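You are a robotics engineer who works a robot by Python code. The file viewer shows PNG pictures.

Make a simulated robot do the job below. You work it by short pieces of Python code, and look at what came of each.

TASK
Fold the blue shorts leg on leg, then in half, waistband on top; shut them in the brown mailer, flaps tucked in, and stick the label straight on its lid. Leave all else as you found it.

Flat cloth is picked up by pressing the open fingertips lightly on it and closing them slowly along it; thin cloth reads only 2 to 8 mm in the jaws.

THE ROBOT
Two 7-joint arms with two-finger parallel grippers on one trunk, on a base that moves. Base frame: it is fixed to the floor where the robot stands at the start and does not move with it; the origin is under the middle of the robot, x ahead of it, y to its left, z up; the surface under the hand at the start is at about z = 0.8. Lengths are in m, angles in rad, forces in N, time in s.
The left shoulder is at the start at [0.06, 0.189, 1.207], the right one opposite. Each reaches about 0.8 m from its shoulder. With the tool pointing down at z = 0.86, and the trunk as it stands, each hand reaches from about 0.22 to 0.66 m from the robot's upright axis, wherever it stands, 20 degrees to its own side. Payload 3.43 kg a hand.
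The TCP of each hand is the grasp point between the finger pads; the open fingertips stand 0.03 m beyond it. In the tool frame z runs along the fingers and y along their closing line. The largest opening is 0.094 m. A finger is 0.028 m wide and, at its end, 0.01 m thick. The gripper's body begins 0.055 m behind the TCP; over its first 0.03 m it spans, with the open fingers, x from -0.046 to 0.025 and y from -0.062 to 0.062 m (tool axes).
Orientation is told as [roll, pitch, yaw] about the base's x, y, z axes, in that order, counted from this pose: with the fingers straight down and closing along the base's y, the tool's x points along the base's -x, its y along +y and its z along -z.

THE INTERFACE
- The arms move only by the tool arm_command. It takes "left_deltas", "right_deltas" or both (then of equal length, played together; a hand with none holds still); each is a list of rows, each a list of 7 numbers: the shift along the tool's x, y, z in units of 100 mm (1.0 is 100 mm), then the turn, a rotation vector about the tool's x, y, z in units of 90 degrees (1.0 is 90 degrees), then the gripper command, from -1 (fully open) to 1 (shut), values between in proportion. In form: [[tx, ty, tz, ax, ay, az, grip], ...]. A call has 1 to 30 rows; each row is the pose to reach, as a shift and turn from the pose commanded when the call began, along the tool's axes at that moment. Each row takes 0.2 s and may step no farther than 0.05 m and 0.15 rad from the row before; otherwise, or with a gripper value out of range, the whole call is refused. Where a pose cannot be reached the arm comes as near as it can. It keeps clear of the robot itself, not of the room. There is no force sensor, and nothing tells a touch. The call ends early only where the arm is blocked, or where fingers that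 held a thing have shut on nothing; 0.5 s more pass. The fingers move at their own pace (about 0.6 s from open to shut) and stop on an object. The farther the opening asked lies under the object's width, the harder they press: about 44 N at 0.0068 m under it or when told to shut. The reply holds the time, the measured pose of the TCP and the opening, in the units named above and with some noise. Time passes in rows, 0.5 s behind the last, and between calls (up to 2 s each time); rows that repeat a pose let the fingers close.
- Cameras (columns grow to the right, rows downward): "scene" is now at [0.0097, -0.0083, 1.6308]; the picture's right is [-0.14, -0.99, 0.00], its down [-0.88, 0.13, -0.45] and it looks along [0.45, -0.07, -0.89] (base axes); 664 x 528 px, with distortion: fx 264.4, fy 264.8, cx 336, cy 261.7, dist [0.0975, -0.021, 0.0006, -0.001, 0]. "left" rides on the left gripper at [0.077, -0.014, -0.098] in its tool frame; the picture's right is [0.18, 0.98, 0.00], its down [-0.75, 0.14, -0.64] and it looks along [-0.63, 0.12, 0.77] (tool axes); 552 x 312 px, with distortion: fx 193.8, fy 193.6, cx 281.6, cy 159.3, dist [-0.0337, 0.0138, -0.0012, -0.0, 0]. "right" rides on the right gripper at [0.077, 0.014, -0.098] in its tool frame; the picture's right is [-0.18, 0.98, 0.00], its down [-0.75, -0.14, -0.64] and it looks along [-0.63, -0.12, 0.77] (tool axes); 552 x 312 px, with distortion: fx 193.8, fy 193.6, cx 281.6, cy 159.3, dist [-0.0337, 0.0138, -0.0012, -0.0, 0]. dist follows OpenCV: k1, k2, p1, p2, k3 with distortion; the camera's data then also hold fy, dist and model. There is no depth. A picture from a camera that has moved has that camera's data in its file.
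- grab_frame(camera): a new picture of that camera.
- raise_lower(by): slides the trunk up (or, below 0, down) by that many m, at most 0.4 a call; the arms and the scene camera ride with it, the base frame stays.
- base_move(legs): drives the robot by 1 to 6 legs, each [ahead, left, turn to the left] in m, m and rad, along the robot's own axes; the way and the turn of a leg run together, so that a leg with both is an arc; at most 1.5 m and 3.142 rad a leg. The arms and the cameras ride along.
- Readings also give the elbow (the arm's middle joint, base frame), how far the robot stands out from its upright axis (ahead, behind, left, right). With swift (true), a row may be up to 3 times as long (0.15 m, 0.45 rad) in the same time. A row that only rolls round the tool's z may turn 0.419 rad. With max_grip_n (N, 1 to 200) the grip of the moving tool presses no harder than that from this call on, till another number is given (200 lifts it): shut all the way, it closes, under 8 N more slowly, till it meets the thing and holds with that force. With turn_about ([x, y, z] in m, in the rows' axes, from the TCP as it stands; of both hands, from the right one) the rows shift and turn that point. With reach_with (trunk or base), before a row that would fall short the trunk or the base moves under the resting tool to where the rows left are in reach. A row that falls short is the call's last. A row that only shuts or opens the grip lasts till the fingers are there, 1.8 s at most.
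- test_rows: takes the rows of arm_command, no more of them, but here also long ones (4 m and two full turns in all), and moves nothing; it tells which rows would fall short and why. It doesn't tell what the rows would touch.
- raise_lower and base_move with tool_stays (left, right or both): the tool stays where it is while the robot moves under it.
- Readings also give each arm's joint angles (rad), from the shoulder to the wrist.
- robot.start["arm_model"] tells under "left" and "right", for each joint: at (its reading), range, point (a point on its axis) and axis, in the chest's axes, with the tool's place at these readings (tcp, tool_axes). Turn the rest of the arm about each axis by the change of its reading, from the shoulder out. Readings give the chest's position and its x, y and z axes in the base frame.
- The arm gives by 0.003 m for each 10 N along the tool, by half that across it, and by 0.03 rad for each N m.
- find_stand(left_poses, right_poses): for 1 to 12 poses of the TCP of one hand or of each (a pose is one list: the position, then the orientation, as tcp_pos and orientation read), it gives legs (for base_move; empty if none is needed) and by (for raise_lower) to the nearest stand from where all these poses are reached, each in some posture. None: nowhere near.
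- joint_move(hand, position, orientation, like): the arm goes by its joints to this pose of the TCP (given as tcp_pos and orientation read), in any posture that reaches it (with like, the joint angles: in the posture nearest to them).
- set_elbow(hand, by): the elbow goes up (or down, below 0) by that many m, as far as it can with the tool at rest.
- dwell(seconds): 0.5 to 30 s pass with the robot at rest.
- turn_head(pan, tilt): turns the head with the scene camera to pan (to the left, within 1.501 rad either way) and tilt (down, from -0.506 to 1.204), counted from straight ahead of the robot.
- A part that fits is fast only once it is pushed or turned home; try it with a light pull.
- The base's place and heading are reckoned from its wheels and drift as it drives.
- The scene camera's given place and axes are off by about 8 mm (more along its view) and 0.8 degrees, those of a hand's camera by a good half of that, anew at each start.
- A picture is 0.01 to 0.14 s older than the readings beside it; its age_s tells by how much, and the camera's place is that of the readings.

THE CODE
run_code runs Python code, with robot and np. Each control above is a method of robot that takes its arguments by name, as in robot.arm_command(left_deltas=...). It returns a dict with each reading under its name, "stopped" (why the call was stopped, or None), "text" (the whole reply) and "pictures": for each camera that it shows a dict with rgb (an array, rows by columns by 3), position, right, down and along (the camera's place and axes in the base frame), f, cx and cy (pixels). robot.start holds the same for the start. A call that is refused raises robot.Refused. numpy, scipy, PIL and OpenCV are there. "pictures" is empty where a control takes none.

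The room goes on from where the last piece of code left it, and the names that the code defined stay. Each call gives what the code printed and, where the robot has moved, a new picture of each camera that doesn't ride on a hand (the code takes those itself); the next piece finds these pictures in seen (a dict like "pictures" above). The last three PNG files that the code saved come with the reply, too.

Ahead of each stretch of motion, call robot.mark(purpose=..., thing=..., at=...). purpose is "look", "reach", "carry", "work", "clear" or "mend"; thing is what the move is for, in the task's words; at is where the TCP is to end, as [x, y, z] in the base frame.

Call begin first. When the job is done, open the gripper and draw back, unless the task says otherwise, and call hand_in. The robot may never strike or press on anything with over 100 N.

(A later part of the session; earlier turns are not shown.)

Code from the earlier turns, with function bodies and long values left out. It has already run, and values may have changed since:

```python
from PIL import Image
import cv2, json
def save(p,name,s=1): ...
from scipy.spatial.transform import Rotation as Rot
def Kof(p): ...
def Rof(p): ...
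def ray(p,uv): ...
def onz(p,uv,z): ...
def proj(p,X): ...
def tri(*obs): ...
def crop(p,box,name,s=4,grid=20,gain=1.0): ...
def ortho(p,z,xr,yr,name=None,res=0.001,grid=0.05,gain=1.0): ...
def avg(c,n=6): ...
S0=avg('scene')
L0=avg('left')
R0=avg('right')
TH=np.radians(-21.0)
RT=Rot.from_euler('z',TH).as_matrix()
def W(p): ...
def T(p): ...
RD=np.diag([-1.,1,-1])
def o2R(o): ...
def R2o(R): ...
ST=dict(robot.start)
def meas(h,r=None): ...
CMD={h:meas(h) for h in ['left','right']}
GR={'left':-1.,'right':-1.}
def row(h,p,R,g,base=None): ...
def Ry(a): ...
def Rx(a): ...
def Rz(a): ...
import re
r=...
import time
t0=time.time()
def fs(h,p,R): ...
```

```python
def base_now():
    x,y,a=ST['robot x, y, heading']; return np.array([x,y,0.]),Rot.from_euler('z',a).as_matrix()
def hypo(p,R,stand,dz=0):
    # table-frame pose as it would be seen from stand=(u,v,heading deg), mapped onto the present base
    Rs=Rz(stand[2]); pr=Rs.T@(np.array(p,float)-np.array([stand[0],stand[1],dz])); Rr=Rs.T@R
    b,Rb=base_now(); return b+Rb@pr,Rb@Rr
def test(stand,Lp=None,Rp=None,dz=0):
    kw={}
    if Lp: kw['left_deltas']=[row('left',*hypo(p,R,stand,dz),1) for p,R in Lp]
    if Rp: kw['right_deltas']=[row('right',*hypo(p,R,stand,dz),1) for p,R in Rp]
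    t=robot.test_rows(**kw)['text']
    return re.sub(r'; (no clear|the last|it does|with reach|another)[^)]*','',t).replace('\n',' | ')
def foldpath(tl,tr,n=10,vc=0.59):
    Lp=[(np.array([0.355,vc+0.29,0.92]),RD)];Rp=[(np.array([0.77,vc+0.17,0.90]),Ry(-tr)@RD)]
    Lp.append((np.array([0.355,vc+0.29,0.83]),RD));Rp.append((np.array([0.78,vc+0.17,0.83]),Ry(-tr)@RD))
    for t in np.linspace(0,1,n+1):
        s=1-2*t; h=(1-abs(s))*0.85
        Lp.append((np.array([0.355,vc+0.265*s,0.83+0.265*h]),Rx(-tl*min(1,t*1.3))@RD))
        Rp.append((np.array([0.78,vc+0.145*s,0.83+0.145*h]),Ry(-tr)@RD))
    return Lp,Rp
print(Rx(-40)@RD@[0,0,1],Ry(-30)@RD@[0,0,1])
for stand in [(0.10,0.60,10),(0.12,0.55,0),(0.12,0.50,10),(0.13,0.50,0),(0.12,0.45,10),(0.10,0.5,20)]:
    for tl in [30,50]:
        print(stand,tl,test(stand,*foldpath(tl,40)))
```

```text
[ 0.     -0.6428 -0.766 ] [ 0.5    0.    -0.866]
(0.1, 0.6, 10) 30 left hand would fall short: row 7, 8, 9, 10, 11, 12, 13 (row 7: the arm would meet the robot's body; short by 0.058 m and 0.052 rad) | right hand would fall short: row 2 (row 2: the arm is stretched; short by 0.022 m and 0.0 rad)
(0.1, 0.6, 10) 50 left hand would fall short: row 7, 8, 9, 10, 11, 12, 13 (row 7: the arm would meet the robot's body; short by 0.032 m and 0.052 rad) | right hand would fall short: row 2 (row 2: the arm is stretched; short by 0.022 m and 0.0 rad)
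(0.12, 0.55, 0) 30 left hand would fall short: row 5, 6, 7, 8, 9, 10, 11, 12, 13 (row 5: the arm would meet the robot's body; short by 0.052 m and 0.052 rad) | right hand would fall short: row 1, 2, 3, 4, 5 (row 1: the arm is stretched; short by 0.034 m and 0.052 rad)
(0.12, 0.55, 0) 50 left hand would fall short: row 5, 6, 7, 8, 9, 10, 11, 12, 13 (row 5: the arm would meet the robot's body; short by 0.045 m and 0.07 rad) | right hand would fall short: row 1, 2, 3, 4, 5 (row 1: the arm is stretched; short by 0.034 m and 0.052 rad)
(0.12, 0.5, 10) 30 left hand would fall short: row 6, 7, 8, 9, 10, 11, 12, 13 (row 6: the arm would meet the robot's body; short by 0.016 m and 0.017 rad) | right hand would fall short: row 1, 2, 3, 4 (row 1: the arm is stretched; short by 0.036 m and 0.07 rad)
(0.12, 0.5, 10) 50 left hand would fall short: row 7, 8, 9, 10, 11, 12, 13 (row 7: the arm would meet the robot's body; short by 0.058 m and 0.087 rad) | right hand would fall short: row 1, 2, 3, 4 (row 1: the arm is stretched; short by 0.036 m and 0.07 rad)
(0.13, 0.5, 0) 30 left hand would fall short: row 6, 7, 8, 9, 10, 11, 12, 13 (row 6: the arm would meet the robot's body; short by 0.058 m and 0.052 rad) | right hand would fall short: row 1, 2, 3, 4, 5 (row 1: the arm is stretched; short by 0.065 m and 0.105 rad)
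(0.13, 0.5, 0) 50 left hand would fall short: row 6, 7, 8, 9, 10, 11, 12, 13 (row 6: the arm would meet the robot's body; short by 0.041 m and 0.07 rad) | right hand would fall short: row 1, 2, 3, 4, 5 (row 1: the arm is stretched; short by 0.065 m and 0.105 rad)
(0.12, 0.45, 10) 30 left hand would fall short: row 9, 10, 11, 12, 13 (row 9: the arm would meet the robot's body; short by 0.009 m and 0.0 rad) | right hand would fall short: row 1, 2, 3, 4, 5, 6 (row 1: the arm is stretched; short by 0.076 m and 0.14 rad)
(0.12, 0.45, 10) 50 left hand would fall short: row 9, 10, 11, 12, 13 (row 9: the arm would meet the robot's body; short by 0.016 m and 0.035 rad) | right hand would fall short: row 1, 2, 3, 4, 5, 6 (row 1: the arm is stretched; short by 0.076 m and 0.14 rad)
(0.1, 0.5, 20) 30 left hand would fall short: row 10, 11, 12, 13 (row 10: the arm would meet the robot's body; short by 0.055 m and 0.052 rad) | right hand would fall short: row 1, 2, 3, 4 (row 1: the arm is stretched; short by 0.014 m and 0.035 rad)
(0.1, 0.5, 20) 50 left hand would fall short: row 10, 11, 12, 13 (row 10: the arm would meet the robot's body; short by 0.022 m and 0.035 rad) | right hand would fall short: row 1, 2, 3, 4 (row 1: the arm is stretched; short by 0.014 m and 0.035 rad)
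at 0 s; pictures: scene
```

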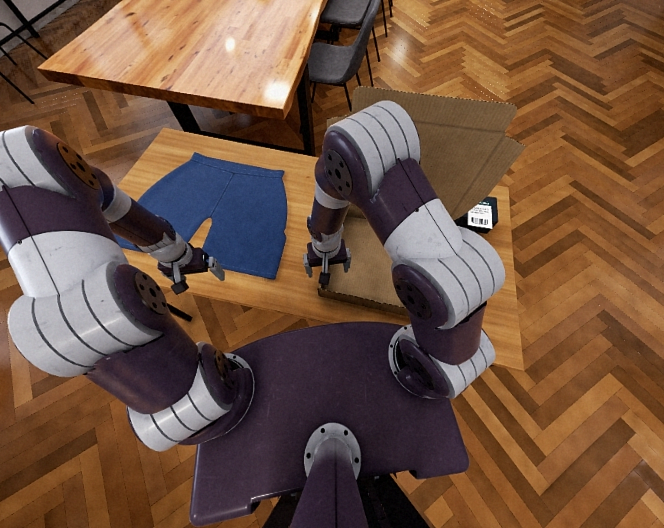

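```python
Lp=[(np.array([0.40,0.25,0.95]),RD),(np.array([0.40,0.1,0.95]),RD),(np.array([0.38,-0.03,0.95]),RD)]
Rp=[(np.array([0.30,-0.4,0.95]),RD)]*3
print(test((0,0,0),Lp,Rp))
print(test((0,0,0),Lp,None))
Rp=[(np.array([0.45,-0.2,0.95]),RD),(np.array([0.45,-0.1,0.95]),RD),(np.array([0.45,0.1,0.95]),RD)]
Lp=[(np.array([0.45,0.4,0.95]),RD),(np.array([0.45,0.3,0.95]),RD),(np.array([0.45,0.1,0.95]),RD)]
print(test((0,0,0),Lp,Rp))
AM=robot.start['arm_model']
def fk(h,q):
    m=AM[h]; R=np.eye(3); t=np.zeros(3); pts=[]
    for i in range(7):
        a=np.array(m['axis'][i]);a/=np.linalg.norm(a); p=np.array(m['point'][i])
        pts.append(R@p+t)
        Ri=Rot.from_rotvec(a*(q[i]-m['at'][i])).as_matrix()
        t=R@(p-Ri@p)+t; R=R@Ri
    return R@np.array(m['tcp'])+t, R@np.array(m['tool_axes']).T, np.array(pts)
print(fk('left',AM['left']['at']))
print(fk('left',np.zeros(7)))
print(fk('right',np.zeros(7)))
```

```text
every row is in reach
left hand would fall short: row 3 (row 3: the arm would meet the other arm; short by 0.055 m and 0.0 rad)
left hand would fall short: row 3 (row 3: the arm would meet the other arm; short by 0.031 m and 0.0 rad) | right hand would fall short: row 3 (row 3: the arm would meet the other arm; short by 0.031 m and 0.0 rad)
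(array([ 0.381 ,  0.3161, -0.2588]), array([[-0.9999, -0.0023,  0.0112],
       [-0.0023,  1.    ,  0.0045],
       [-0.0113,  0.0045, -0.9999]]), array([[ 0.0583,  0.1878, -0.0993],
       [ 0.0582,  0.1878,  0.0007],
       [ 0.1326,  0.2173,  0.1378],
       [ 0.2741,  0.2735,  0.1946],
       [ 0.3285,  0.2952,  0.122 ],
       [ 0.3787,  0.3152, -0.0538],
       [ 0.3795,  0.3155, -0.1238]]))
(array([0.057 , 0.187 , 0.7937]), array([[ 1.    , -0.    , -0.0016],
       [-0.    ,  1.    , -0.0009],
       [ 0.0016,  0.0009,  1.    ]]), array([[ 0.0583,  0.1878, -0.0993],
       [ 0.0582,  0.1878,  0.0007],
       [ 0.0579,  0.1876,  0.1595],
       [ 0.0924,  0.1875,  0.3183],
       [ 0.0576,  0.1874,  0.4048],
       [ 0.0573,  0.1873,  0.5887],
       [ 0.0572,  0.1872,  0.6587]]))
(array([ 0.0568, -0.1906,  0.7932]), array([[ 1.    ,  0.    , -0.0016],
       [-0.0001,  1.    , -0.0008],
       [ 0.0016,  0.0008,  1.    ]]), array([[ 0.0583, -0.1898, -0.0997],
       [ 0.0582, -0.1899,  0.0003],
       [ 0.0579, -0.19  ,  0.159 ],
       [ 0.0923, -0.1902,  0.3178],
       [ 0.0574, -0.1903,  0.4043],
       [ 0.0572, -0.1904,  0.5882],
       [ 0.057 , -0.1904,  0.6582]]))
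at 0 s; pictures: scene
```

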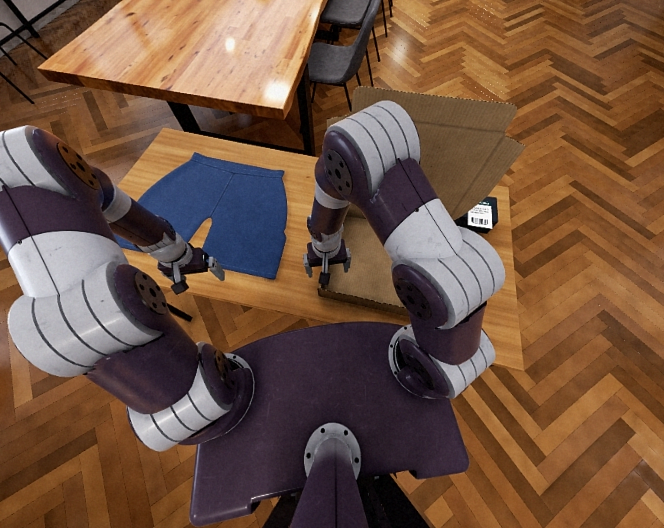

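```python
vc=0.59
def halfA(tr,yr,sh):
    RR=Rz(yr)@Ry(-tr)@RD
    Lp=[(np.array([0.36,0.88,0.92]),RD),(np.array([0.36,0.885,0.83]),RD),(np.array([0.36,0.855,0.83]),RD),(np.array([0.36,0.82,0.90]),RD),(np.array([0.36,vc+sh/2+0.02,0.98]),RD)]
    Rp=[(np.array([0.76,0.74,0.90]),RR),(np.array([0.778,0.765,0.83]),RR),(np.array([0.778,0.735,0.83]),RR),(np.array([0.778,0.725,0.86]),RR),(np.array([0.778,vc+sh/2,0.89]),RR)]
    return Lp,Rp
def halfB(tr,yr,tl,sh,yl=0):
    RR=Rz(yr)@Ry(-tr)@RD
    Lp=[(np.array([0.36,vc-sh/2+0.02,0.98]),RD),(np.array([0.36,0.40,0.93]),Rx(-tl*.6)@Rz(yl)@RD),(np.array([0.36,0.325,0.84]),Rx(-tl)@Rz(yl)@RD),(np.array([0.36,0.26,0.835]),Rx(-tl)@Rz(yl)@RD)]
    Rp=[(np.array([0.778,vc-sh/2,0.89]),RR),(np.array([0.778,0.46,0.87]),RR),(np.array([0.778,0.445,0.84]),RR),(np.array([0.778,0.38,0.835]),RR)]
    return Lp,Rp
for st in [(0.10,0.60,20),(0.08,0.60,25),(0.12,0.58,20),(0.10,0.56,25),(0.10,0.56,30)]:
    for tr,yr in [(30,0),(30,15),(20,15)]:
        print('A',st,tr,yr,test(st,*halfA(tr,yr,0.22)))
for st in [(0.10,0.38,20),(0.08,0.36,20),(0.10,0.34,25),(0.08,0.30,25),(0.10,0.30,30),(0.06,0.36,30)]:
    for tl in [15,30,45]:
        print('B',st,tl,test(st,*halfB(30,0,tl,0.22)))
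```

```text
A (0.1, 0.6, 20) 30 0 every row is in reach
A (0.1, 0.6, 20) 30 15 every row is in reach
A (0.1, 0.6, 20) 20 15 right hand would fall short: row 2 (row 2: the arm is stretched; short by 0.011 m and 0.0 rad)
A (0.08, 0.6, 25) 30 0 every row is in reach
A (0.08, 0.6, 25) 30 15 every row is in reach
A (0.08, 0.6, 25) 20 15 right hand would fall short: row 2 (row 2: the arm is stretched; short by 0.01 m and 0.0 rad)
A (0.12, 0.58, 20) 30 0 every row is in reach
A (0.12, 0.58, 20) 30 15 every row is in reach
A (0.12, 0.58, 20) 20 15 every row is in reach
A (0.1, 0.56, 25) 30 0 every row is in reach
A (0.1, 0.56, 25) 30 15 every row is in reach
A (0.1, 0.56, 25) 20 15 right hand would fall short: row 2 (row 2: the arm is stretched; short by 0.019 m and 0.0 rad)
A (0.1, 0.56, 30) 30 0 every row is in reach
A (0.1, 0.56, 30) 30 15 every row is in reach
A (0.1, 0.56, 30) 20 15 every row is in reach
B (0.1, 0.38, 20) 15 left hand would fall short: row 2, 3, 4 (row 2: the arm would meet the robot's body; short by 0.042 m and 0.052 rad)
B (0.1, 0.38, 20) 30 left hand would fall short: row 2, 3, 4 (row 2: the arm would meet the robot's body; short by 0.022 m and 0.052 rad)
B (0.1, 0.38, 20) 45 left hand would fall short: row 3, 4 (row 3: the arm would meet the robot's body; short by 0.105 m and 0.279 rad)
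B (0.08, 0.36, 20) 15 every row is in reach
B (0.08, 0.36, 20) 30 every row is in reach
B (0.08, 0.36, 20) 45 every row is in reach
B (0.1, 0.34, 25) 15 left hand would fall short: row 3, 4 (row 3: the arm would meet the robot's body; short by 0.11 m and 0.105 rad)
B (0.1, 0.34, 25) 30 every row is in reach
B (0.1, 0.34, 25) 45 every row is in reach
B (0.08, 0.3, 25) 15 every row is in reach
B (0.08, 0.3, 25) 30 every row is in reach
B (0.08, 0.3, 25) 45 every row is in reach
B (0.1, 0.3, 30) 15 every row is in reach
B (0.1, 0.3, 30) 30 every row is in reach
B (0.1, 0.3, 30) 45 every row is in reach
B (0.06, 0.36, 30) 15 every row is in reach
B (0.06, 0.36, 30) 30 every row is in reach
B (0.06, 0.36, 30) 45 every row is in reach
at 0 s; pictures: scene
```

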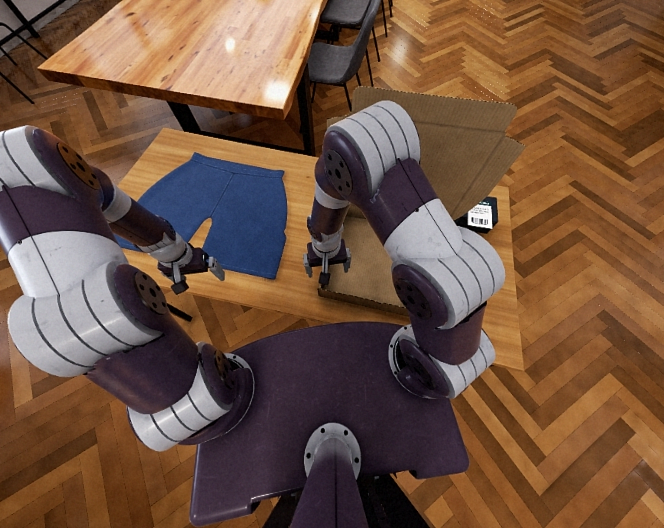

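```python
def ok(t): return 'ok' if 'every row' in t else t[:150]
for st in [(0.09,0.57,25),(0.07,0.50,35),(0.09,0.46,35),(0.09,0.44,40),(0.08,0.48,45),(0.10,0.42,45)]:
    print(st,'A',ok(test(st,*halfA(35,15,0.0))))
    for tl in [20,35,50]: print('   B',tl,ok(test(st,*halfB(35,15,tl,0.0))))
for st in [(0.075,0.35,25),(0.07,0.33,25)]:
    for tl in [0,10,20]: print(st,'B',tl,ok(test(st,*halfB(30,10,tl,0.22))))
```

```text
(0.09, 0.57, 25) A left hand would fall short: row 5 (row 5: the arm would meet the robot's body; short by 0.014 m and 0.0 rad)
   B 20 left hand would fall short: row 1, 2, 3, 4 (row 1: the arm would meet the robot's body; short by 0.019 m and 0.017 rad)
   B 35 left hand would fall short: row 1, 2, 3, 4 (row 1: the arm would meet the robot's body; short by 0.019 m and 0.017 rad)
   B 50 left hand would fall short: row 1, 2, 3, 4 (row 1: the arm would meet the robot's body; short by 0.019 m and 0.017 rad)
(0.07, 0.5, 35) A right hand would fall short: row 2 (row 2: the arm is stretched; short by 0.004 m and 0.0 rad)
   B 20 left hand would fall short: row 2, 3, 4 (row 2: the arm would meet the robot's body; short by 0.14 m and 0.14 rad)
   B 35 left hand would fall short: row 2, 3, 4 (row 2: the arm would meet the robot's body; short by 0.132 m and 0.227 rad)
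   B 50 left hand would fall short: row 2, 3, 4 (row 2: the arm would meet the robot's body; short by 0.121 m and 0.297 rad)
(0.09, 0.46, 35) A right hand would fall short: row 2 (row 2: the arm is stretched; short by 0.02 m and 0.0 rad)
   B 20 left hand would fall short: row 2, 3, 4 (row 2: the arm would meet the robot's body; short by 0.127 m and 0.122 rad)
   B 35 left hand would fall short: row 2, 3, 4 (row 2: the arm would meet the robot's body; short by 0.117 m and 0.209 rad)
   B 50 left hand would fall short: row 2, 3, 4 (row 2: the arm would meet the robot's body; short by 0.105 m and 0.262 rad)
(0.09, 0.44, 40) A right hand would fall short: row 2 (row 2: the arm is stretched; short by 0.016 m and 0.0 rad)
   B 20 left hand would fall short: row 2, 3, 4 (row 2: the arm would meet the robot's body; short by 0.115 m and 0.122 rad)
   B 35 left hand would fall short: row 2, 3, 4 (row 2: the arm would meet the robot's body; short by 0.104 m and 0.192 rad)
   B 50 left hand would fall short: row 2, 3, 4 (row 2: the arm would meet the robot's body; short by 0.09 m and 0.227 rad)
(0.08, 0.48, 45) A ok
   B 20 left hand would fall short: row 2, 3, 4 (row 2: the arm would meet the robot's body; short by 0.162 m and 0.157 rad)
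   B 35 left hand would fall short: row 2, 3, 4 (row 2: the arm would meet the robot's body; short by 0.155 m and 0.262 rad)
   B 50 left hand would fall short: row 2, 3, 4 (row 2: the arm would meet the robot's body; short by 0.148 m and 0.367 rad)
(0.1, 0.42, 45) A ok
   B 20 left hand would fall short: row 2, 3, 4 (row 2: the arm would meet the robot's body; short by 0.115 m and 0.122 rad)
   B 35 left hand would fall short: row 2, 3, 4 (row 2: the arm would meet the robot's body; short by 0.104 m and 0.192 rad)
   B 50 left hand would fall short: row 2, 3, 4 (row 2: the arm would meet the robot's body; short by 0.09 m and 0.227 rad)
(0.075, 0.35, 25) B 0 ok
(0.075, 0.35, 25) B 10 ok
(0.075, 0.35, 25) B 20 ok
(0.07, 0.33, 25) B 0 ok
(0.07, 0.33, 25) B 10 ok
(0.07, 0.33, 25) B 20 ok
at 0 s; pictures: scene
```

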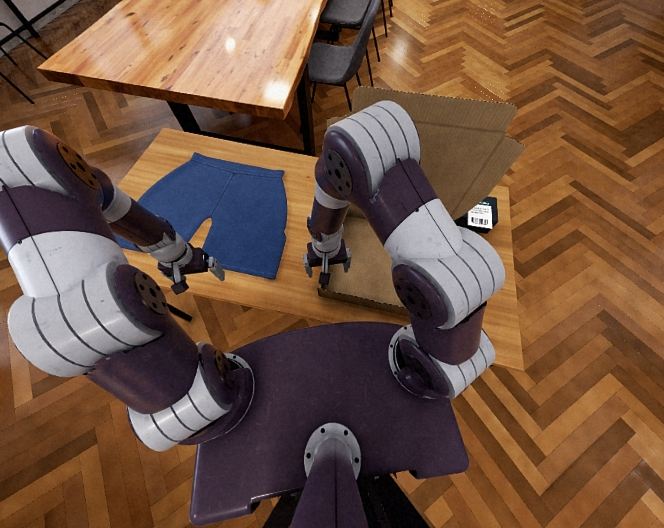

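```python
from scipy.spatial.transform import Slerp
def upd(r):
    for k,v in r.items():
        if k not in('pictures','text'): ST[k]=v
    return r
def readings(n=4):
    rs=[robot.grab_frame(camera='left') for i in range(n)]
    upd(rs[-1])
    out={}
    for h in ['left','right']:
        if h+'_tcp_pos' in rs[0]:
            out[h]=(np.mean([r[h+'_tcp_pos'] for r in rs],0),Rot.from_matrix([o2R(r[h+'_orientation']) for r in rs]).mean().as_matrix())
        else: out[h]=meas(h)
    return out
def sync(hs=('left','right')):
    m=readings()
    for h in hs: CMD[h]=m[h]
def show():
    for h in ['left','right']:
        p,R=meas(h); pc,Rc=CMD[h]
        print(h,'T',T(p),'rpy',np.degrees(R2o(RT.T@R)).round(1),'w',ST[h+'_gripper_width'],'err mm',(T(p-pc)*1000).round(1),'deg',np.degrees(Rot.from_matrix(R@Rc.T).as_rotvec()).round(1),'q',np.round(ST[h+'_joint angles'],2))
    x,y,a=ST['robot x, y, heading']; print('stand',T([x,y,0])[:2],round(np.degrees(a-TH),1),'chest z',ST['chest position'][2],'t',ST['time'],'stopped',ST.get('stopped'))
def leg_to(u,v,hd):
    b,Rb=base_now(); a0=ST['robot x, y, heading'][2]
    d=Rb.T@(W([u,v,0])-b); da=np.radians(hd)+TH-a0
    if abs(da)<1e-4: return [float(d[0]),float(d[1]),0.]
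    V=np.array([[np.sin(da),-(1-np.cos(da))],[1-np.cos(da),np.sin(da)]])/da
    e=np.linalg.solve(V,d[:2]); return [float(e[0]),float(e[1]),float(da)]
print(leg_to(0.09,0.57,25))
b,Rb=base_now()
pl=Rz(25)@(Rb.T@(CMD['left'][0]-b))+np.array([0.09,0.57,0])
robot.mark(purpose='reach',thing='blue shorts',at=list(map(float,W(pl))))
r=upd(robot.base_move(legs=[leg_to(0.09,0.57,25)]))
print(r['text'])
sync();show()
S1=avg('scene');L1=avg('left');R1=avg('right')
save(S1,'a.png',2);save(L1,'b.png',2);save(R1,'c.png',2)
```

```text
[0.3076024855836548, 0.48895182085970124, 0.06981317007977317]
time: 3.7
left_tcp_pos: [0.6514, 0.8513, 0.9455]
left_orientation: [0.002, -0.007, 0.082]
left_gripper_width: 0.094
left_joint angles: [0.379, 0.532, 0.469, 1.845, 0.003, 0.288, -0.379]
left_elbow: [0.5479, 0.7999, 1.401]
right_tcp_pos: [0.6472, 0.4913, 0.9562]
right_orientation: [0.0, -0.003, 0.077]
right_gripper_width: 0.094
right_joint angles: [-0.471, 0.464, 0.476, 1.939, -0.009, 0.255, 0.483]
right_elbow: [0.5558, 0.4351, 1.4151]
trunk travel left (down, up): [-0.779, 0.211]
robot x, y, heading: [0.295, 0.5056, 0.074]
stands out: [0.43, 0.25, 0.38, 0.28]
chest position: [0.2962, 0.5054, 1.2069]
chest axes: [[0.9968, 0.0799, -0.0019], [-0.0799, 0.9968, -0.0014], [0.0018, 0.0015, 1.0]]
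head pan, tilt: [-0.143, 1.098]
left T [0.3031 1.0282 0.9455] rpy [ 0.1 -0.4 25.7] w 0.094 err mm [0. 0. 0.] deg [0. 0. 0.] q [ 0.38  0.53  0.47  1.84  0.    0.29 -0.38]
right T [0.4281 0.6906 0.9562] rpy [ 0.  -0.2 25.4] w 0.094 err mm [0. 0. 0.] deg [0. 0. 0.] q [-0.47  0.46  0.48  1.94 -0.01  0.26  0.48]
stand [0.0942 0.5777] 25.2 chest z 1.2069 t 3.7 stopped None
at 4 s; pictures: scene, a.png, b.png, c.png
```

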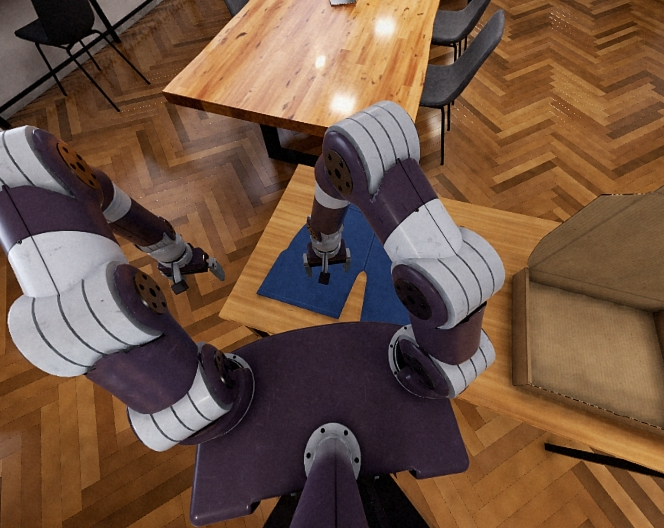

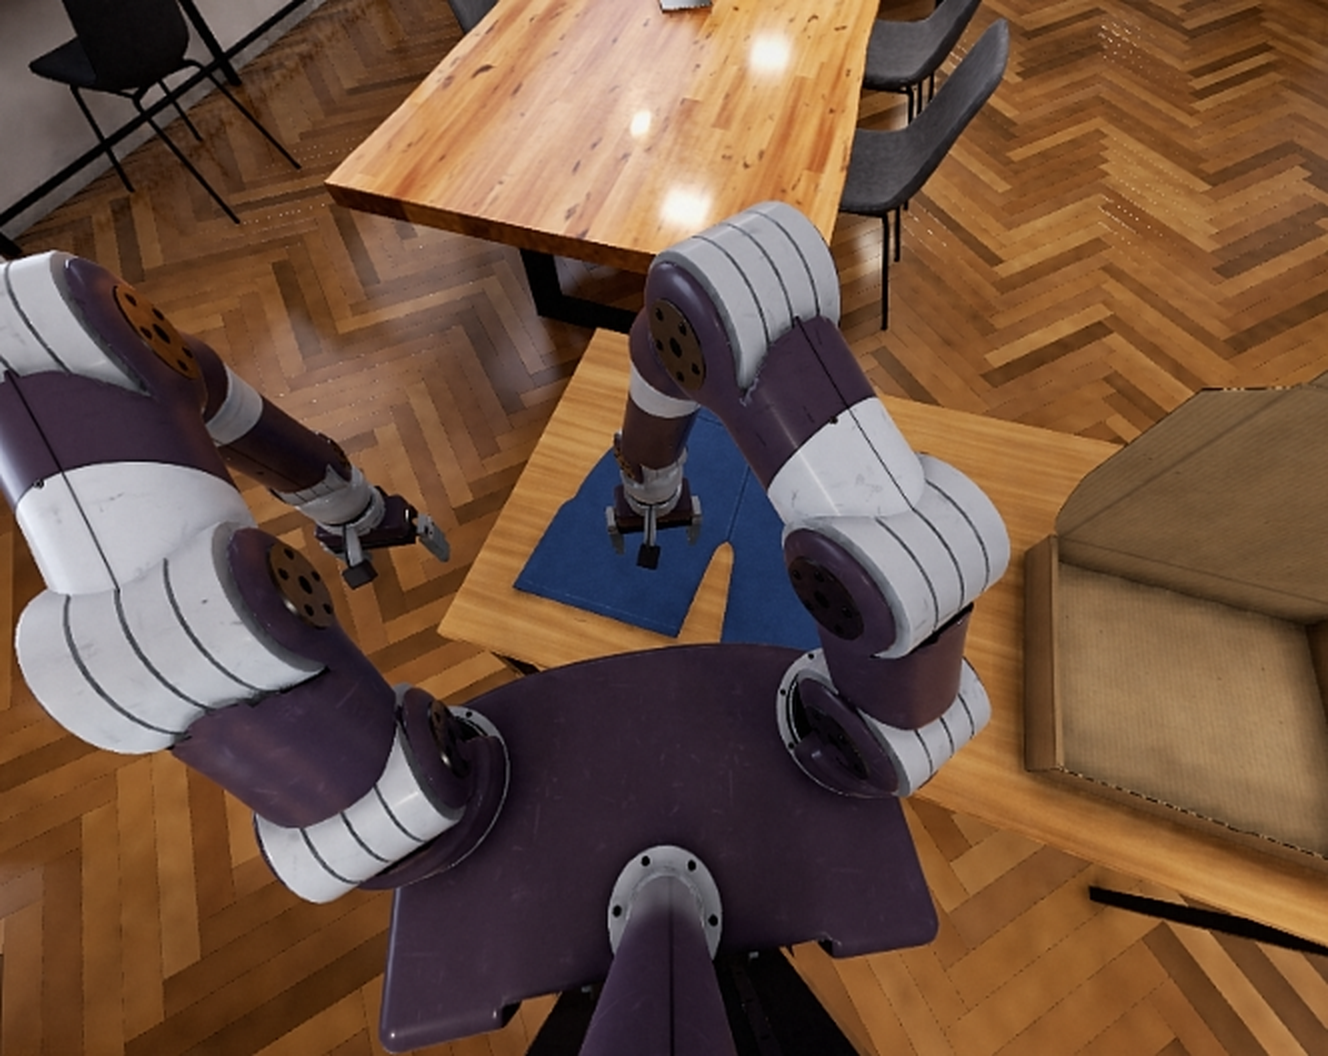

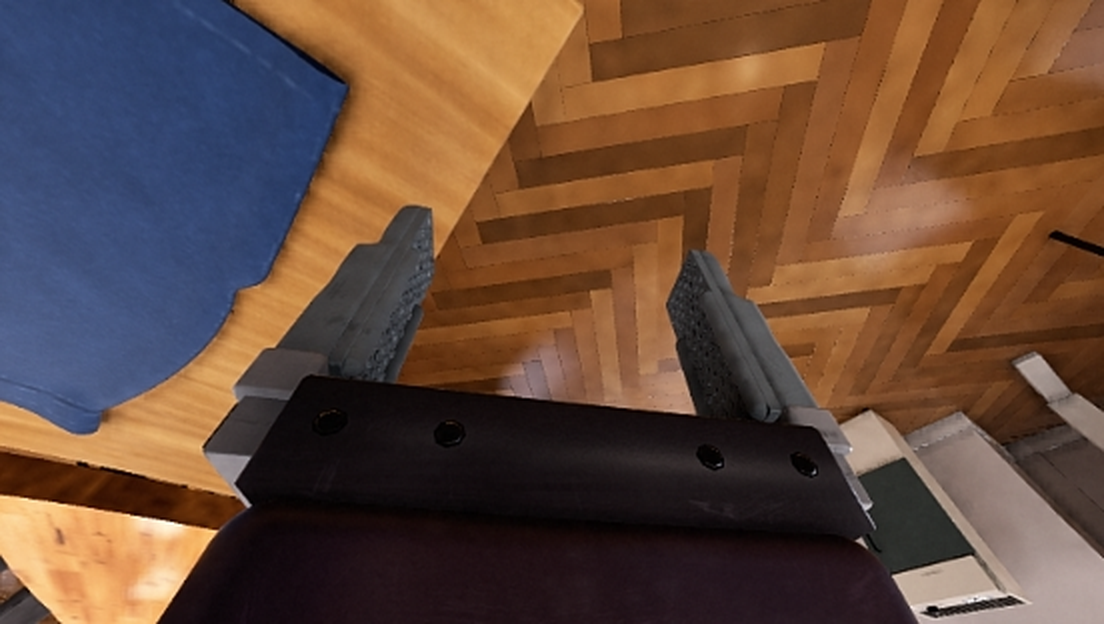

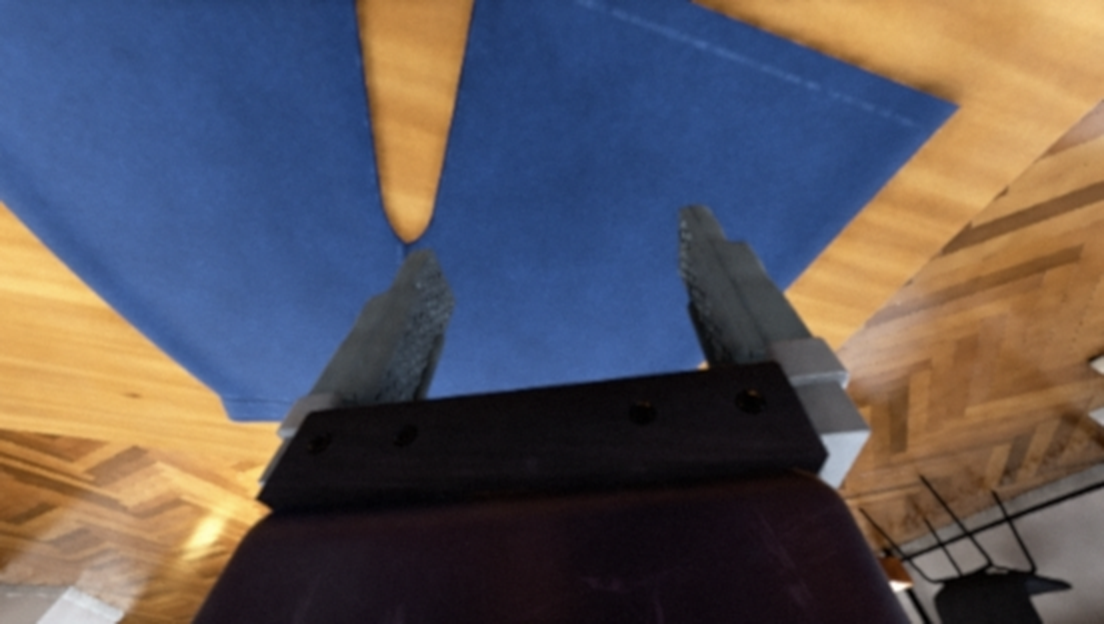

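```python
def toT(p):
    q=dict(p)
    for k in ['position','right','down','along']: q[k]=RT.T@np.array(p[k],float)
    return q
def cam(c,n=5): return toT(avg(c,n))
S0,L0,R0,S1,L1,R1=[toT(p) for p in (S0,L0,R0,S1,L1,R1)]
def hstack(files,out):
    ims=[Image.open(f) for f in files]; w=sum(i.width for i in ims); h=max(i.height for i in ims)
    o=Image.new('RGB',(w,h)); x=0
    for i in ims: o.paste(i,(x,0)); x+=i.width
    o.save(out)
ortho(S0,0.803,(0.2,0.95),(0.2,1.02),'t1.png');ortho(S1,0.803,(0.2,0.95),(0.2,1.02),'t2.png')
hstack(['t1.png','t2.png'],'a.png')
ortho(L1,0.803,(0.2,0.95),(0.2,1.02),'t1.png');ortho(R1,0.803,(0.2,0.95),(0.2,1.02),'t2.png')
hstack(['t1.png','t2.png'],'b.png')
crop(L1,(60,0,300,230),'c.png',5,gain=1.3)
print(tri((L1,(174,42)),(R1,(479,52))))
print(onz(L1,(291.5,3.5),0.8),onz(L0,(498,208),0.8),onz(S1,(219,315.5),0.8))
for h,p in [('left',L1),('right',R1)]:
    P0,Rr=CMD[h]
    for s in [-1,1]:
        print(h,s,proj(p,[T(P0+Rr@np.array([x,s*y,z])) for x,y,z in [(0,0.047,0.03),(0.005,0.047,0.03),(0.005,0.057,0.03),(-0.014,0.047,0.0),(0.014,0.047,0.0)]]).round(1).tolist())
```

```text
(array([0.3391, 0.9083, 0.8006]), array([0.0001, 0.0001]))
[0.2375 0.9919 0.8   ] [0.2264 0.9751 0.8   ] [0.2211 0.9909 0.8   ]
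left -1 [[219.7, 120.5], [219.6, 114.5], [205.5, 112.2], [209.1, 160.9], [206.6, 124.5]]
left 1 [[340.0, 139.9], [342.3, 134.6], [354.3, 136.6], [342.3, 179.0], [359.1, 148.5]]
right -1 [[223.5, 140.4], [221.1, 135.2], [209.1, 137.2], [221.2, 179.8], [204.4, 149.4]]
right 1 [[344.1, 120.9], [344.2, 114.9], [358.3, 112.6], [354.8, 161.5], [357.4, 125.2]]
at 4 s; pictures: t2.png, b.png, c.png
```

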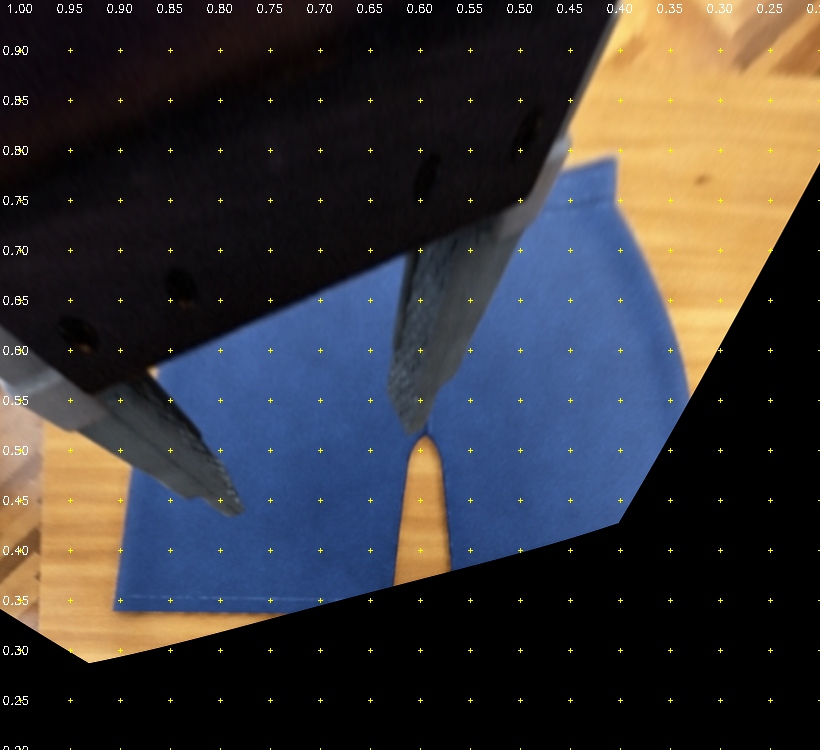

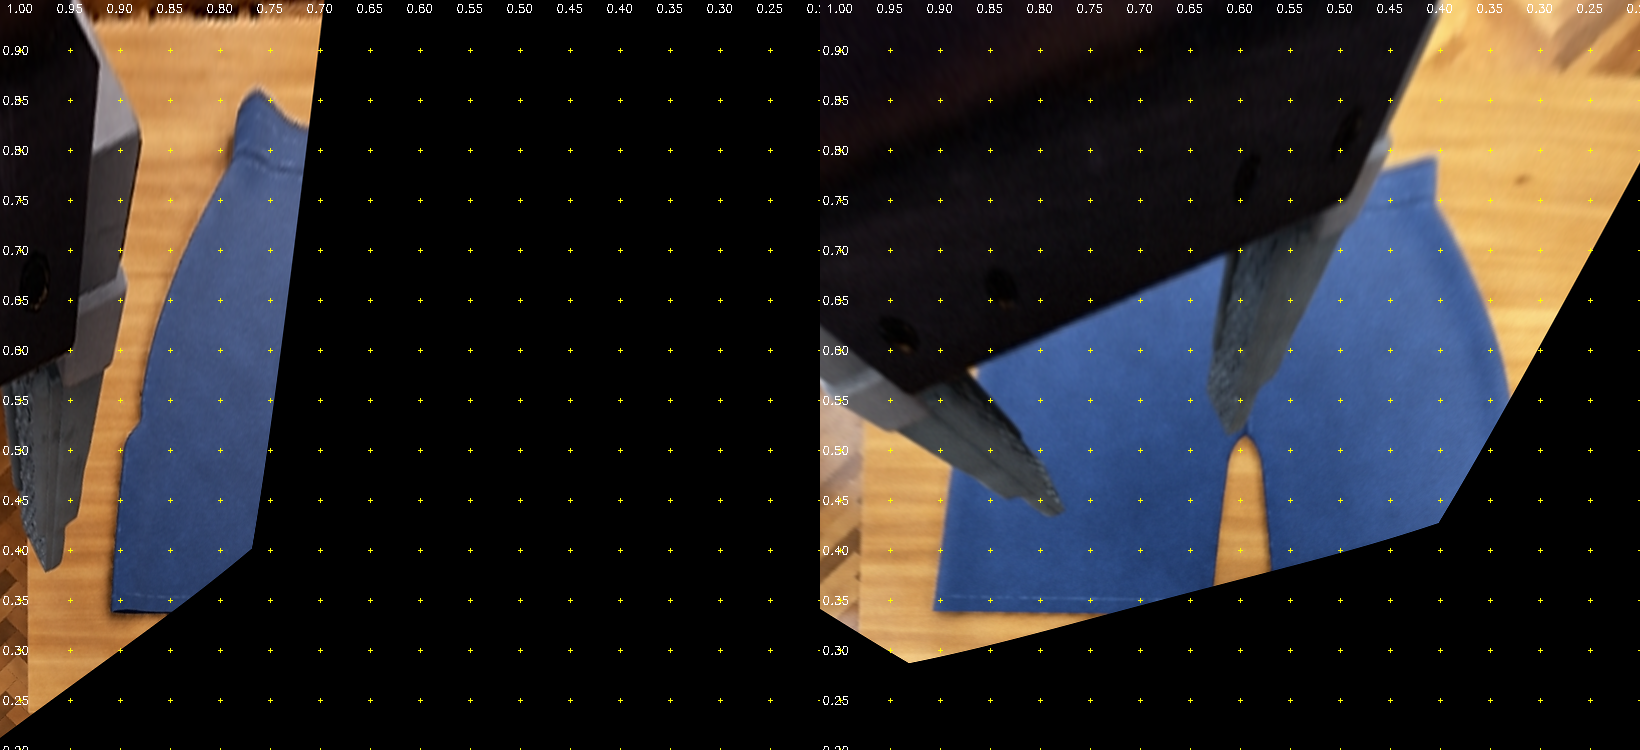

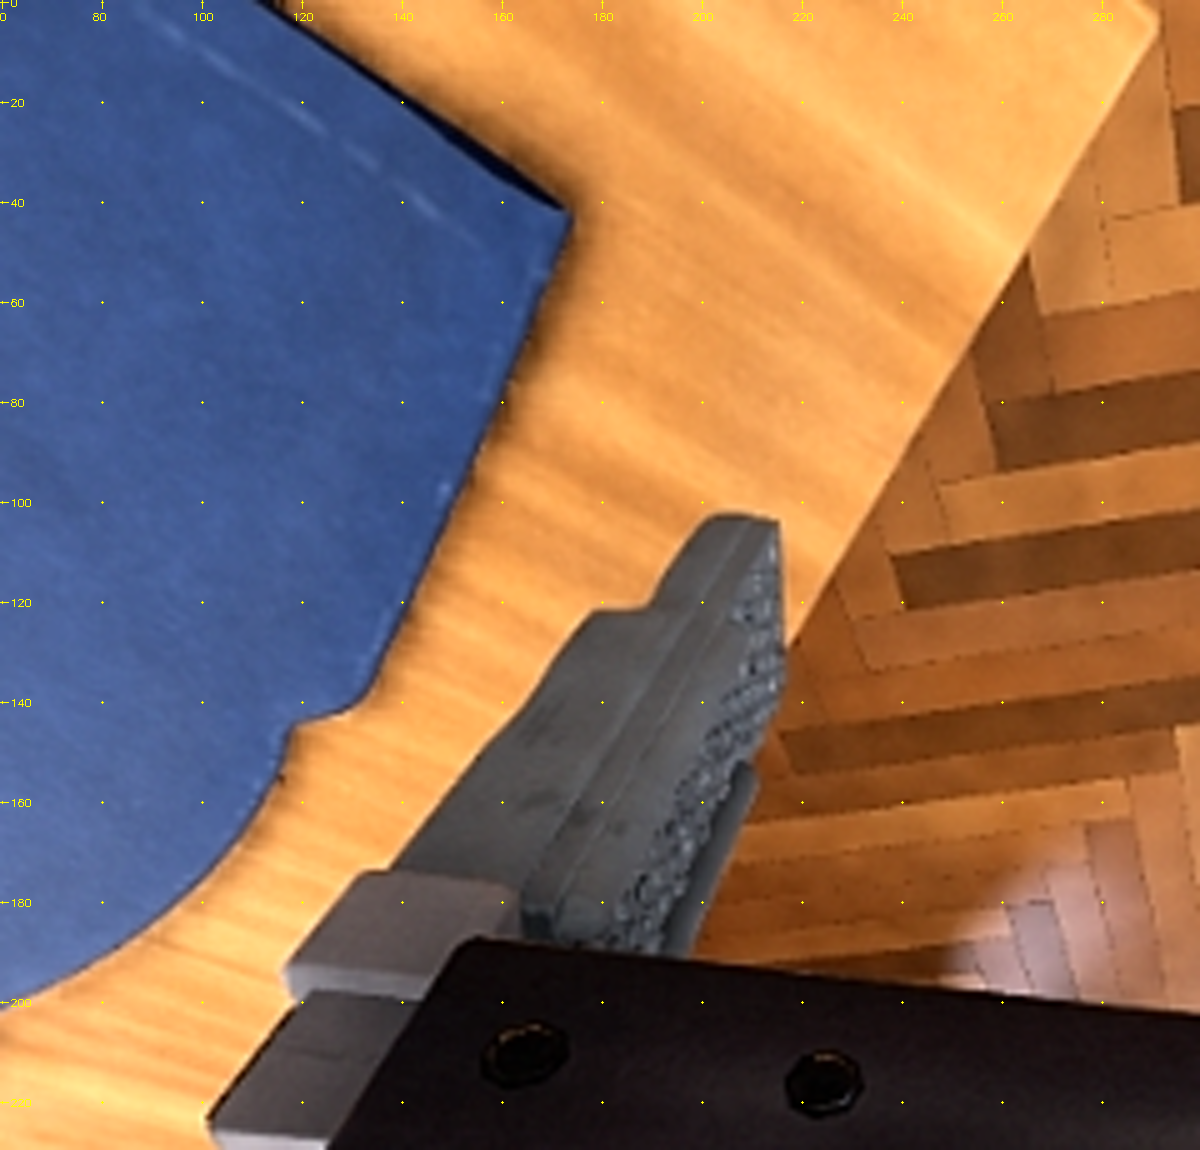

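```python
from scipy.interpolate import PchipInterpolator
from scipy.spatial.transform import RotationSpline
def w2g(w): return float(np.clip(1-2*w/0.094,-1,1))
def cur(h):
    p,R=CMD[h]; return T(p),RT.T@R
def mkrows(h,wps,ease=True):
    # wps: list of (n_rows, p, R, grip) in the table frame; returns poses per row
    p0,R0_=cur(h); ts=[0];ps=[p0];Rs=[R0_];gs=[GR[h]]
    for n,p,R,g in wps:
        ts.append(ts[-1]+n); ps.append(np.array(p,float) if p is not None else ps[-1]); Rs.append(R if R is not None else Rs[-1]); gs.append(g if g is not None else gs[-1])
    ts=np.array(ts,float); tt=np.arange(1,ts[-1]+1)
    rv=np.array([Rot.from_matrix(R0_.T@R).as_rotvec() for R in Rs])
    Y=np.hstack([np.array(ps),rv])
    if ease:
        f=PchipInterpolator(np.r_[-1,ts,ts[-1]+1],np.vstack([Y[0],Y,Y[-1]])); Yi=f(tt)
    else: Yi=np.array([np.interp(tt,ts,Y[:,i]) for i in range(6)]).T
    gi=np.interp(tt,ts,gs)
    return [(y[:3],R0_@Rot.from_rotvec(y[3:]).as_matrix(),float(g)) for y,g in zip(Yi,gi)]
def build(left=None,right=None,ease=True):
    tr={}
    if left: tr['left']=mkrows('left',left,ease)
    if right: tr['right']=mkrows('right',right,ease)
    n=max(len(v) for v in tr.values())
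    for h in tr: tr[h]+= [tr[h][-1]]*(n-len(tr[h]))
    return tr
def play(tr,dry=False,purpose=None,thing=None,check=True,**kw):
    args={h+'_deltas':[row(h,W(p),RT@R,g) for p,R,g in v] for h,v in tr.items()}
    for h,v in tr.items():
        ps=np.array([cur(h)[0]]+[x[0] for x in v]); Rs=[cur(h)[1]]+[x[1] for x in v]
        st=np.linalg.norm(np.diff(ps,axis=0),axis=1).max(); an=max(Rot.from_matrix(a.T@b).magnitude() for a,b in zip(Rs,Rs[1:]))
        if dry or st>0.05 or an>0.15: print(h,'rows',len(v),'max step %.3f ang %.3f'%(st,an))
    if dry or check:
        t=robot.test_rows(**args)['text']
        if dry or 'every row' not in t: print(t)
        if dry or 'every row' not in t: return None
    if purpose:
        h=list(tr)[0]; robot.mark(purpose=purpose,thing=thing,at=list(map(float,W(tr[h][-1][0]))))
    r=upd(robot.arm_command(**args,**kw))
    for h,v in tr.items():
        CMD[h]=(W(v[-1][0]),RT@v[-1][1]); GR[h]=v[-1][2]
    if r.get('stopped'): print('STOPPED',r['stopped'],r['text'][:600])
    return r
def go(left=None,right=None,ease=True,**kw): return play(build(left,right,ease),**kw)
RR1=Rz(10)@Ry(-30)@RD
r=go(left=[(12,[0.358,0.885,0.89],RD,w2g(0.07))],right=[(12,[0.745,0.745,0.895],RR1,w2g(0.07))],purpose='reach',thing='blue shorts')
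show()
S2=cam('scene');L2=cam('left');R2=cam('right')
save(L2,'b.png',2);save(R2,'c.png',2)
ortho(L2,0.8,(0.25,0.55),(0.7,1.02),'t1.png',res=0.0005,grid=0.02);ortho(R2,0.8,(0.65,0.95),(0.58,0.9),'t2.png',res=0.0005,grid=0.02)
hstack(['t1.png','t2.png'],'a.png')
save(L2,'b.png',2);save(R2,'c.png',2)
```

```text
left T [0.358  0.8836 0.8912] rpy [0.1 0.  0.1] w 0.07 err mm [ 0.  -1.4  1.2] deg [ 0.1 -0.   0.1] q [-0.08  0.61  0.58  1.86 -0.02  0.08 -0.34]
right T [0.7445 0.7434 0.8963] rpy [ -0.2 -29.9   9.9] w 0.0691 err mm [-0.5 -1.6  1.3] deg [-0.1  0.1 -0.2] q [-0.17  1.08  0.44  0.9  -0.74  0.33  1.11]
stand [0.0942 0.5777] 25.2 chest z 1.207 t 7.4 stopped None
at 7 s; pictures: scene, a.png, b.png, c.png
```

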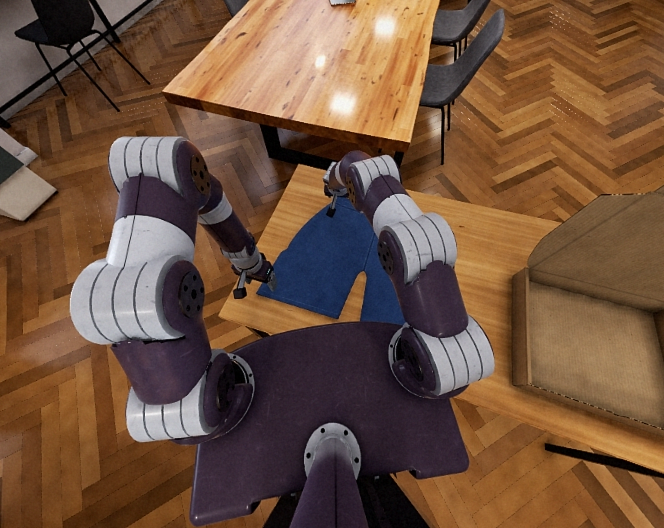

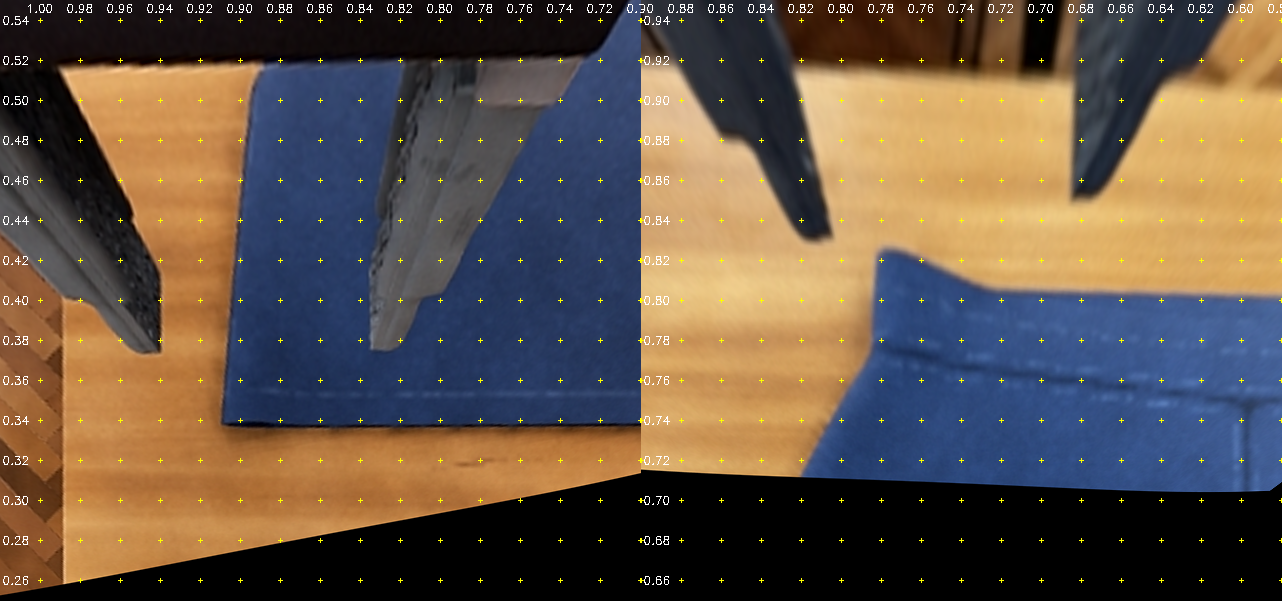

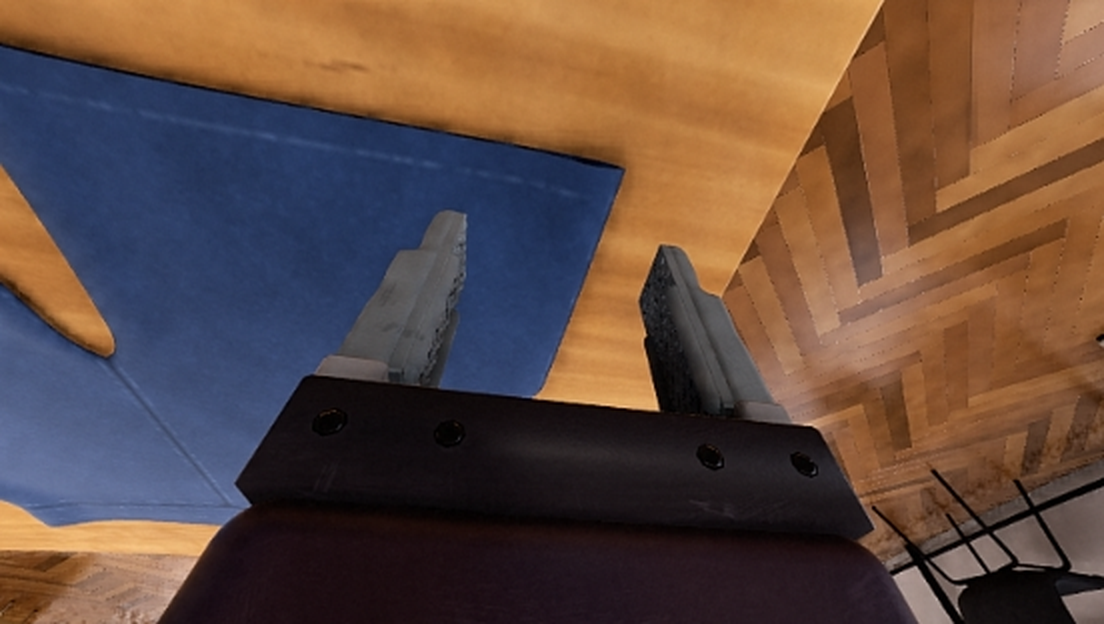

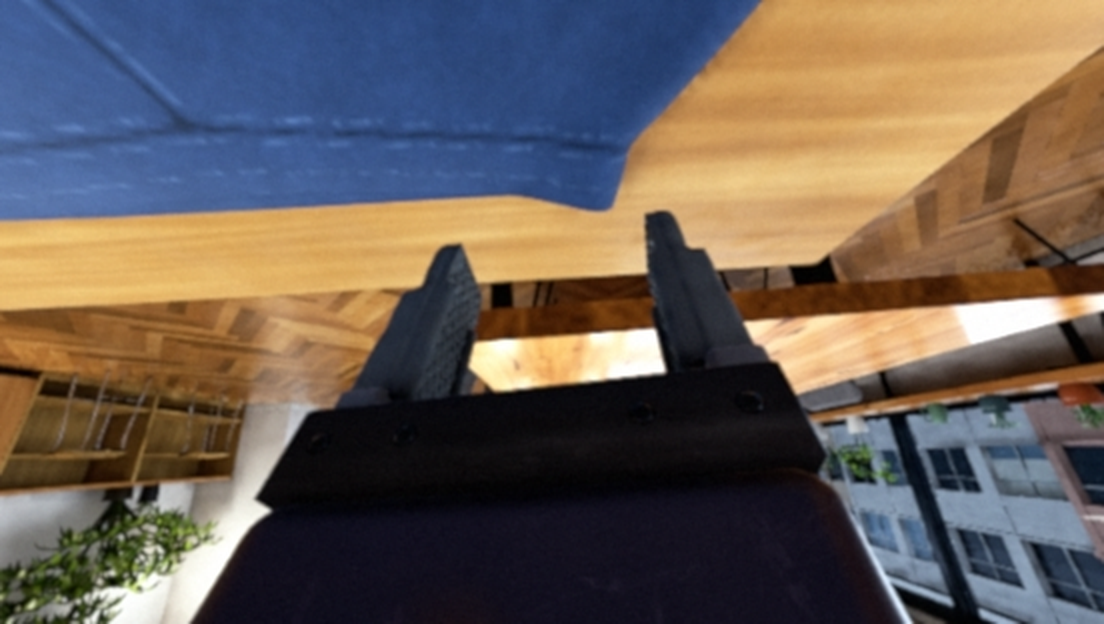

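```python
def montage(items,name,r=9,s=10,cols=6,gain=1.3):
    tiles=[]
    for lab,p,uv in items:
        x,y=int(round(uv[0])),int(round(uv[1]))
        im=cv2.copyMakeBorder(p['rgb'],r+2,r+2,r+2,r+2,cv2.BORDER_CONSTANT)[y+2:y+2*r+3,x+2:x+2*r+3]
        im=cv2.resize(np.clip(im*float(gain),0,255).astype(np.uint8),None,fx=s,fy=s,interpolation=cv2.INTER_CUBIC).copy()
        c=(int((uv[0]-x+r+.5)*s),int((uv[1]-y+r+.5)*s))
        cv2.circle(im,c,2,(255,0,0),-1)
        cv2.putText(im,'%s %.1f,%.1f'%(lab,uv[0],uv[1]),(2,12),0,.4,(0,255,0),1)
        tiles.append(cv2.copyMakeBorder(im,2,2,2,2,cv2.BORDER_CONSTANT))
    while len(tiles)%cols: tiles.append(tiles[0]*0)
    Image.fromarray(np.vstack([np.hstack(tiles[i:i+cols]) for i in range(0,len(tiles),cols)])).save(name)
IM=dict(S0=S0,L0=L0,R0=R0,S1=S1,L1=L1,R1=R1,S2=S2,L2=L2,R2=R2)
OBS={
'hemL':dict(L1=(174,42),R1=(479,52.5),L2=(311.8,84),S1=(256.5,293),L0=(435,223)),
'hemR':dict(S0=(274.7,278.5),L0=(126,73),R0=(415.5,96)),
'crotch':dict(S0=(210,217),R0=(488,204),R1=(204,121.5),L2=(54,178.5),S2=(363.5,271)),
'tNL':dict(L0=(498,208),L1=(291.5,3.5),S1=(219,315.5)),
'tFL':dict(S0=(163,127.3),S2=(298.5,165),R2=(412,131)),
'wm':dict(S0=(233.5,173),R2=(93.5,62.5),L2=(117,252.5)),
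'wbL':dict(S0=(190,159.5),R2=(313.5,76.5),L1=(50,207)),
'hemLi':dict(S1=(338.5,318),),
}
FING={'L1':[((0.014,-0.047,0.03),(215.5,103.8)),((-0.014,-0.047,0.03),(216.5,137)),((0.014,0.047,0.03),(345.5,125)),((-0.014,0.047,0.03),(333.5,150))],
      'R1':[((0.014,0.047,0.03),(340,104)),((-0.014,0.047,0.03),(340,136)),((0.014,-0.047,0.03),(215.5,124.5)),((-0.014,-0.047,0.03),(227,150))]}
montage([(k+' '+n,IM[n],uv) for k,d in OBS.items() for n,uv in d.items()],'a.png')
montage([('f',IM[n.replace('1','0')],uv) for n,l in FING.items() for X,uv in l],'b.png',cols=4,gain=1.8,r=12)
```

```text
at 7 s; pictures: a.png, b.png
```

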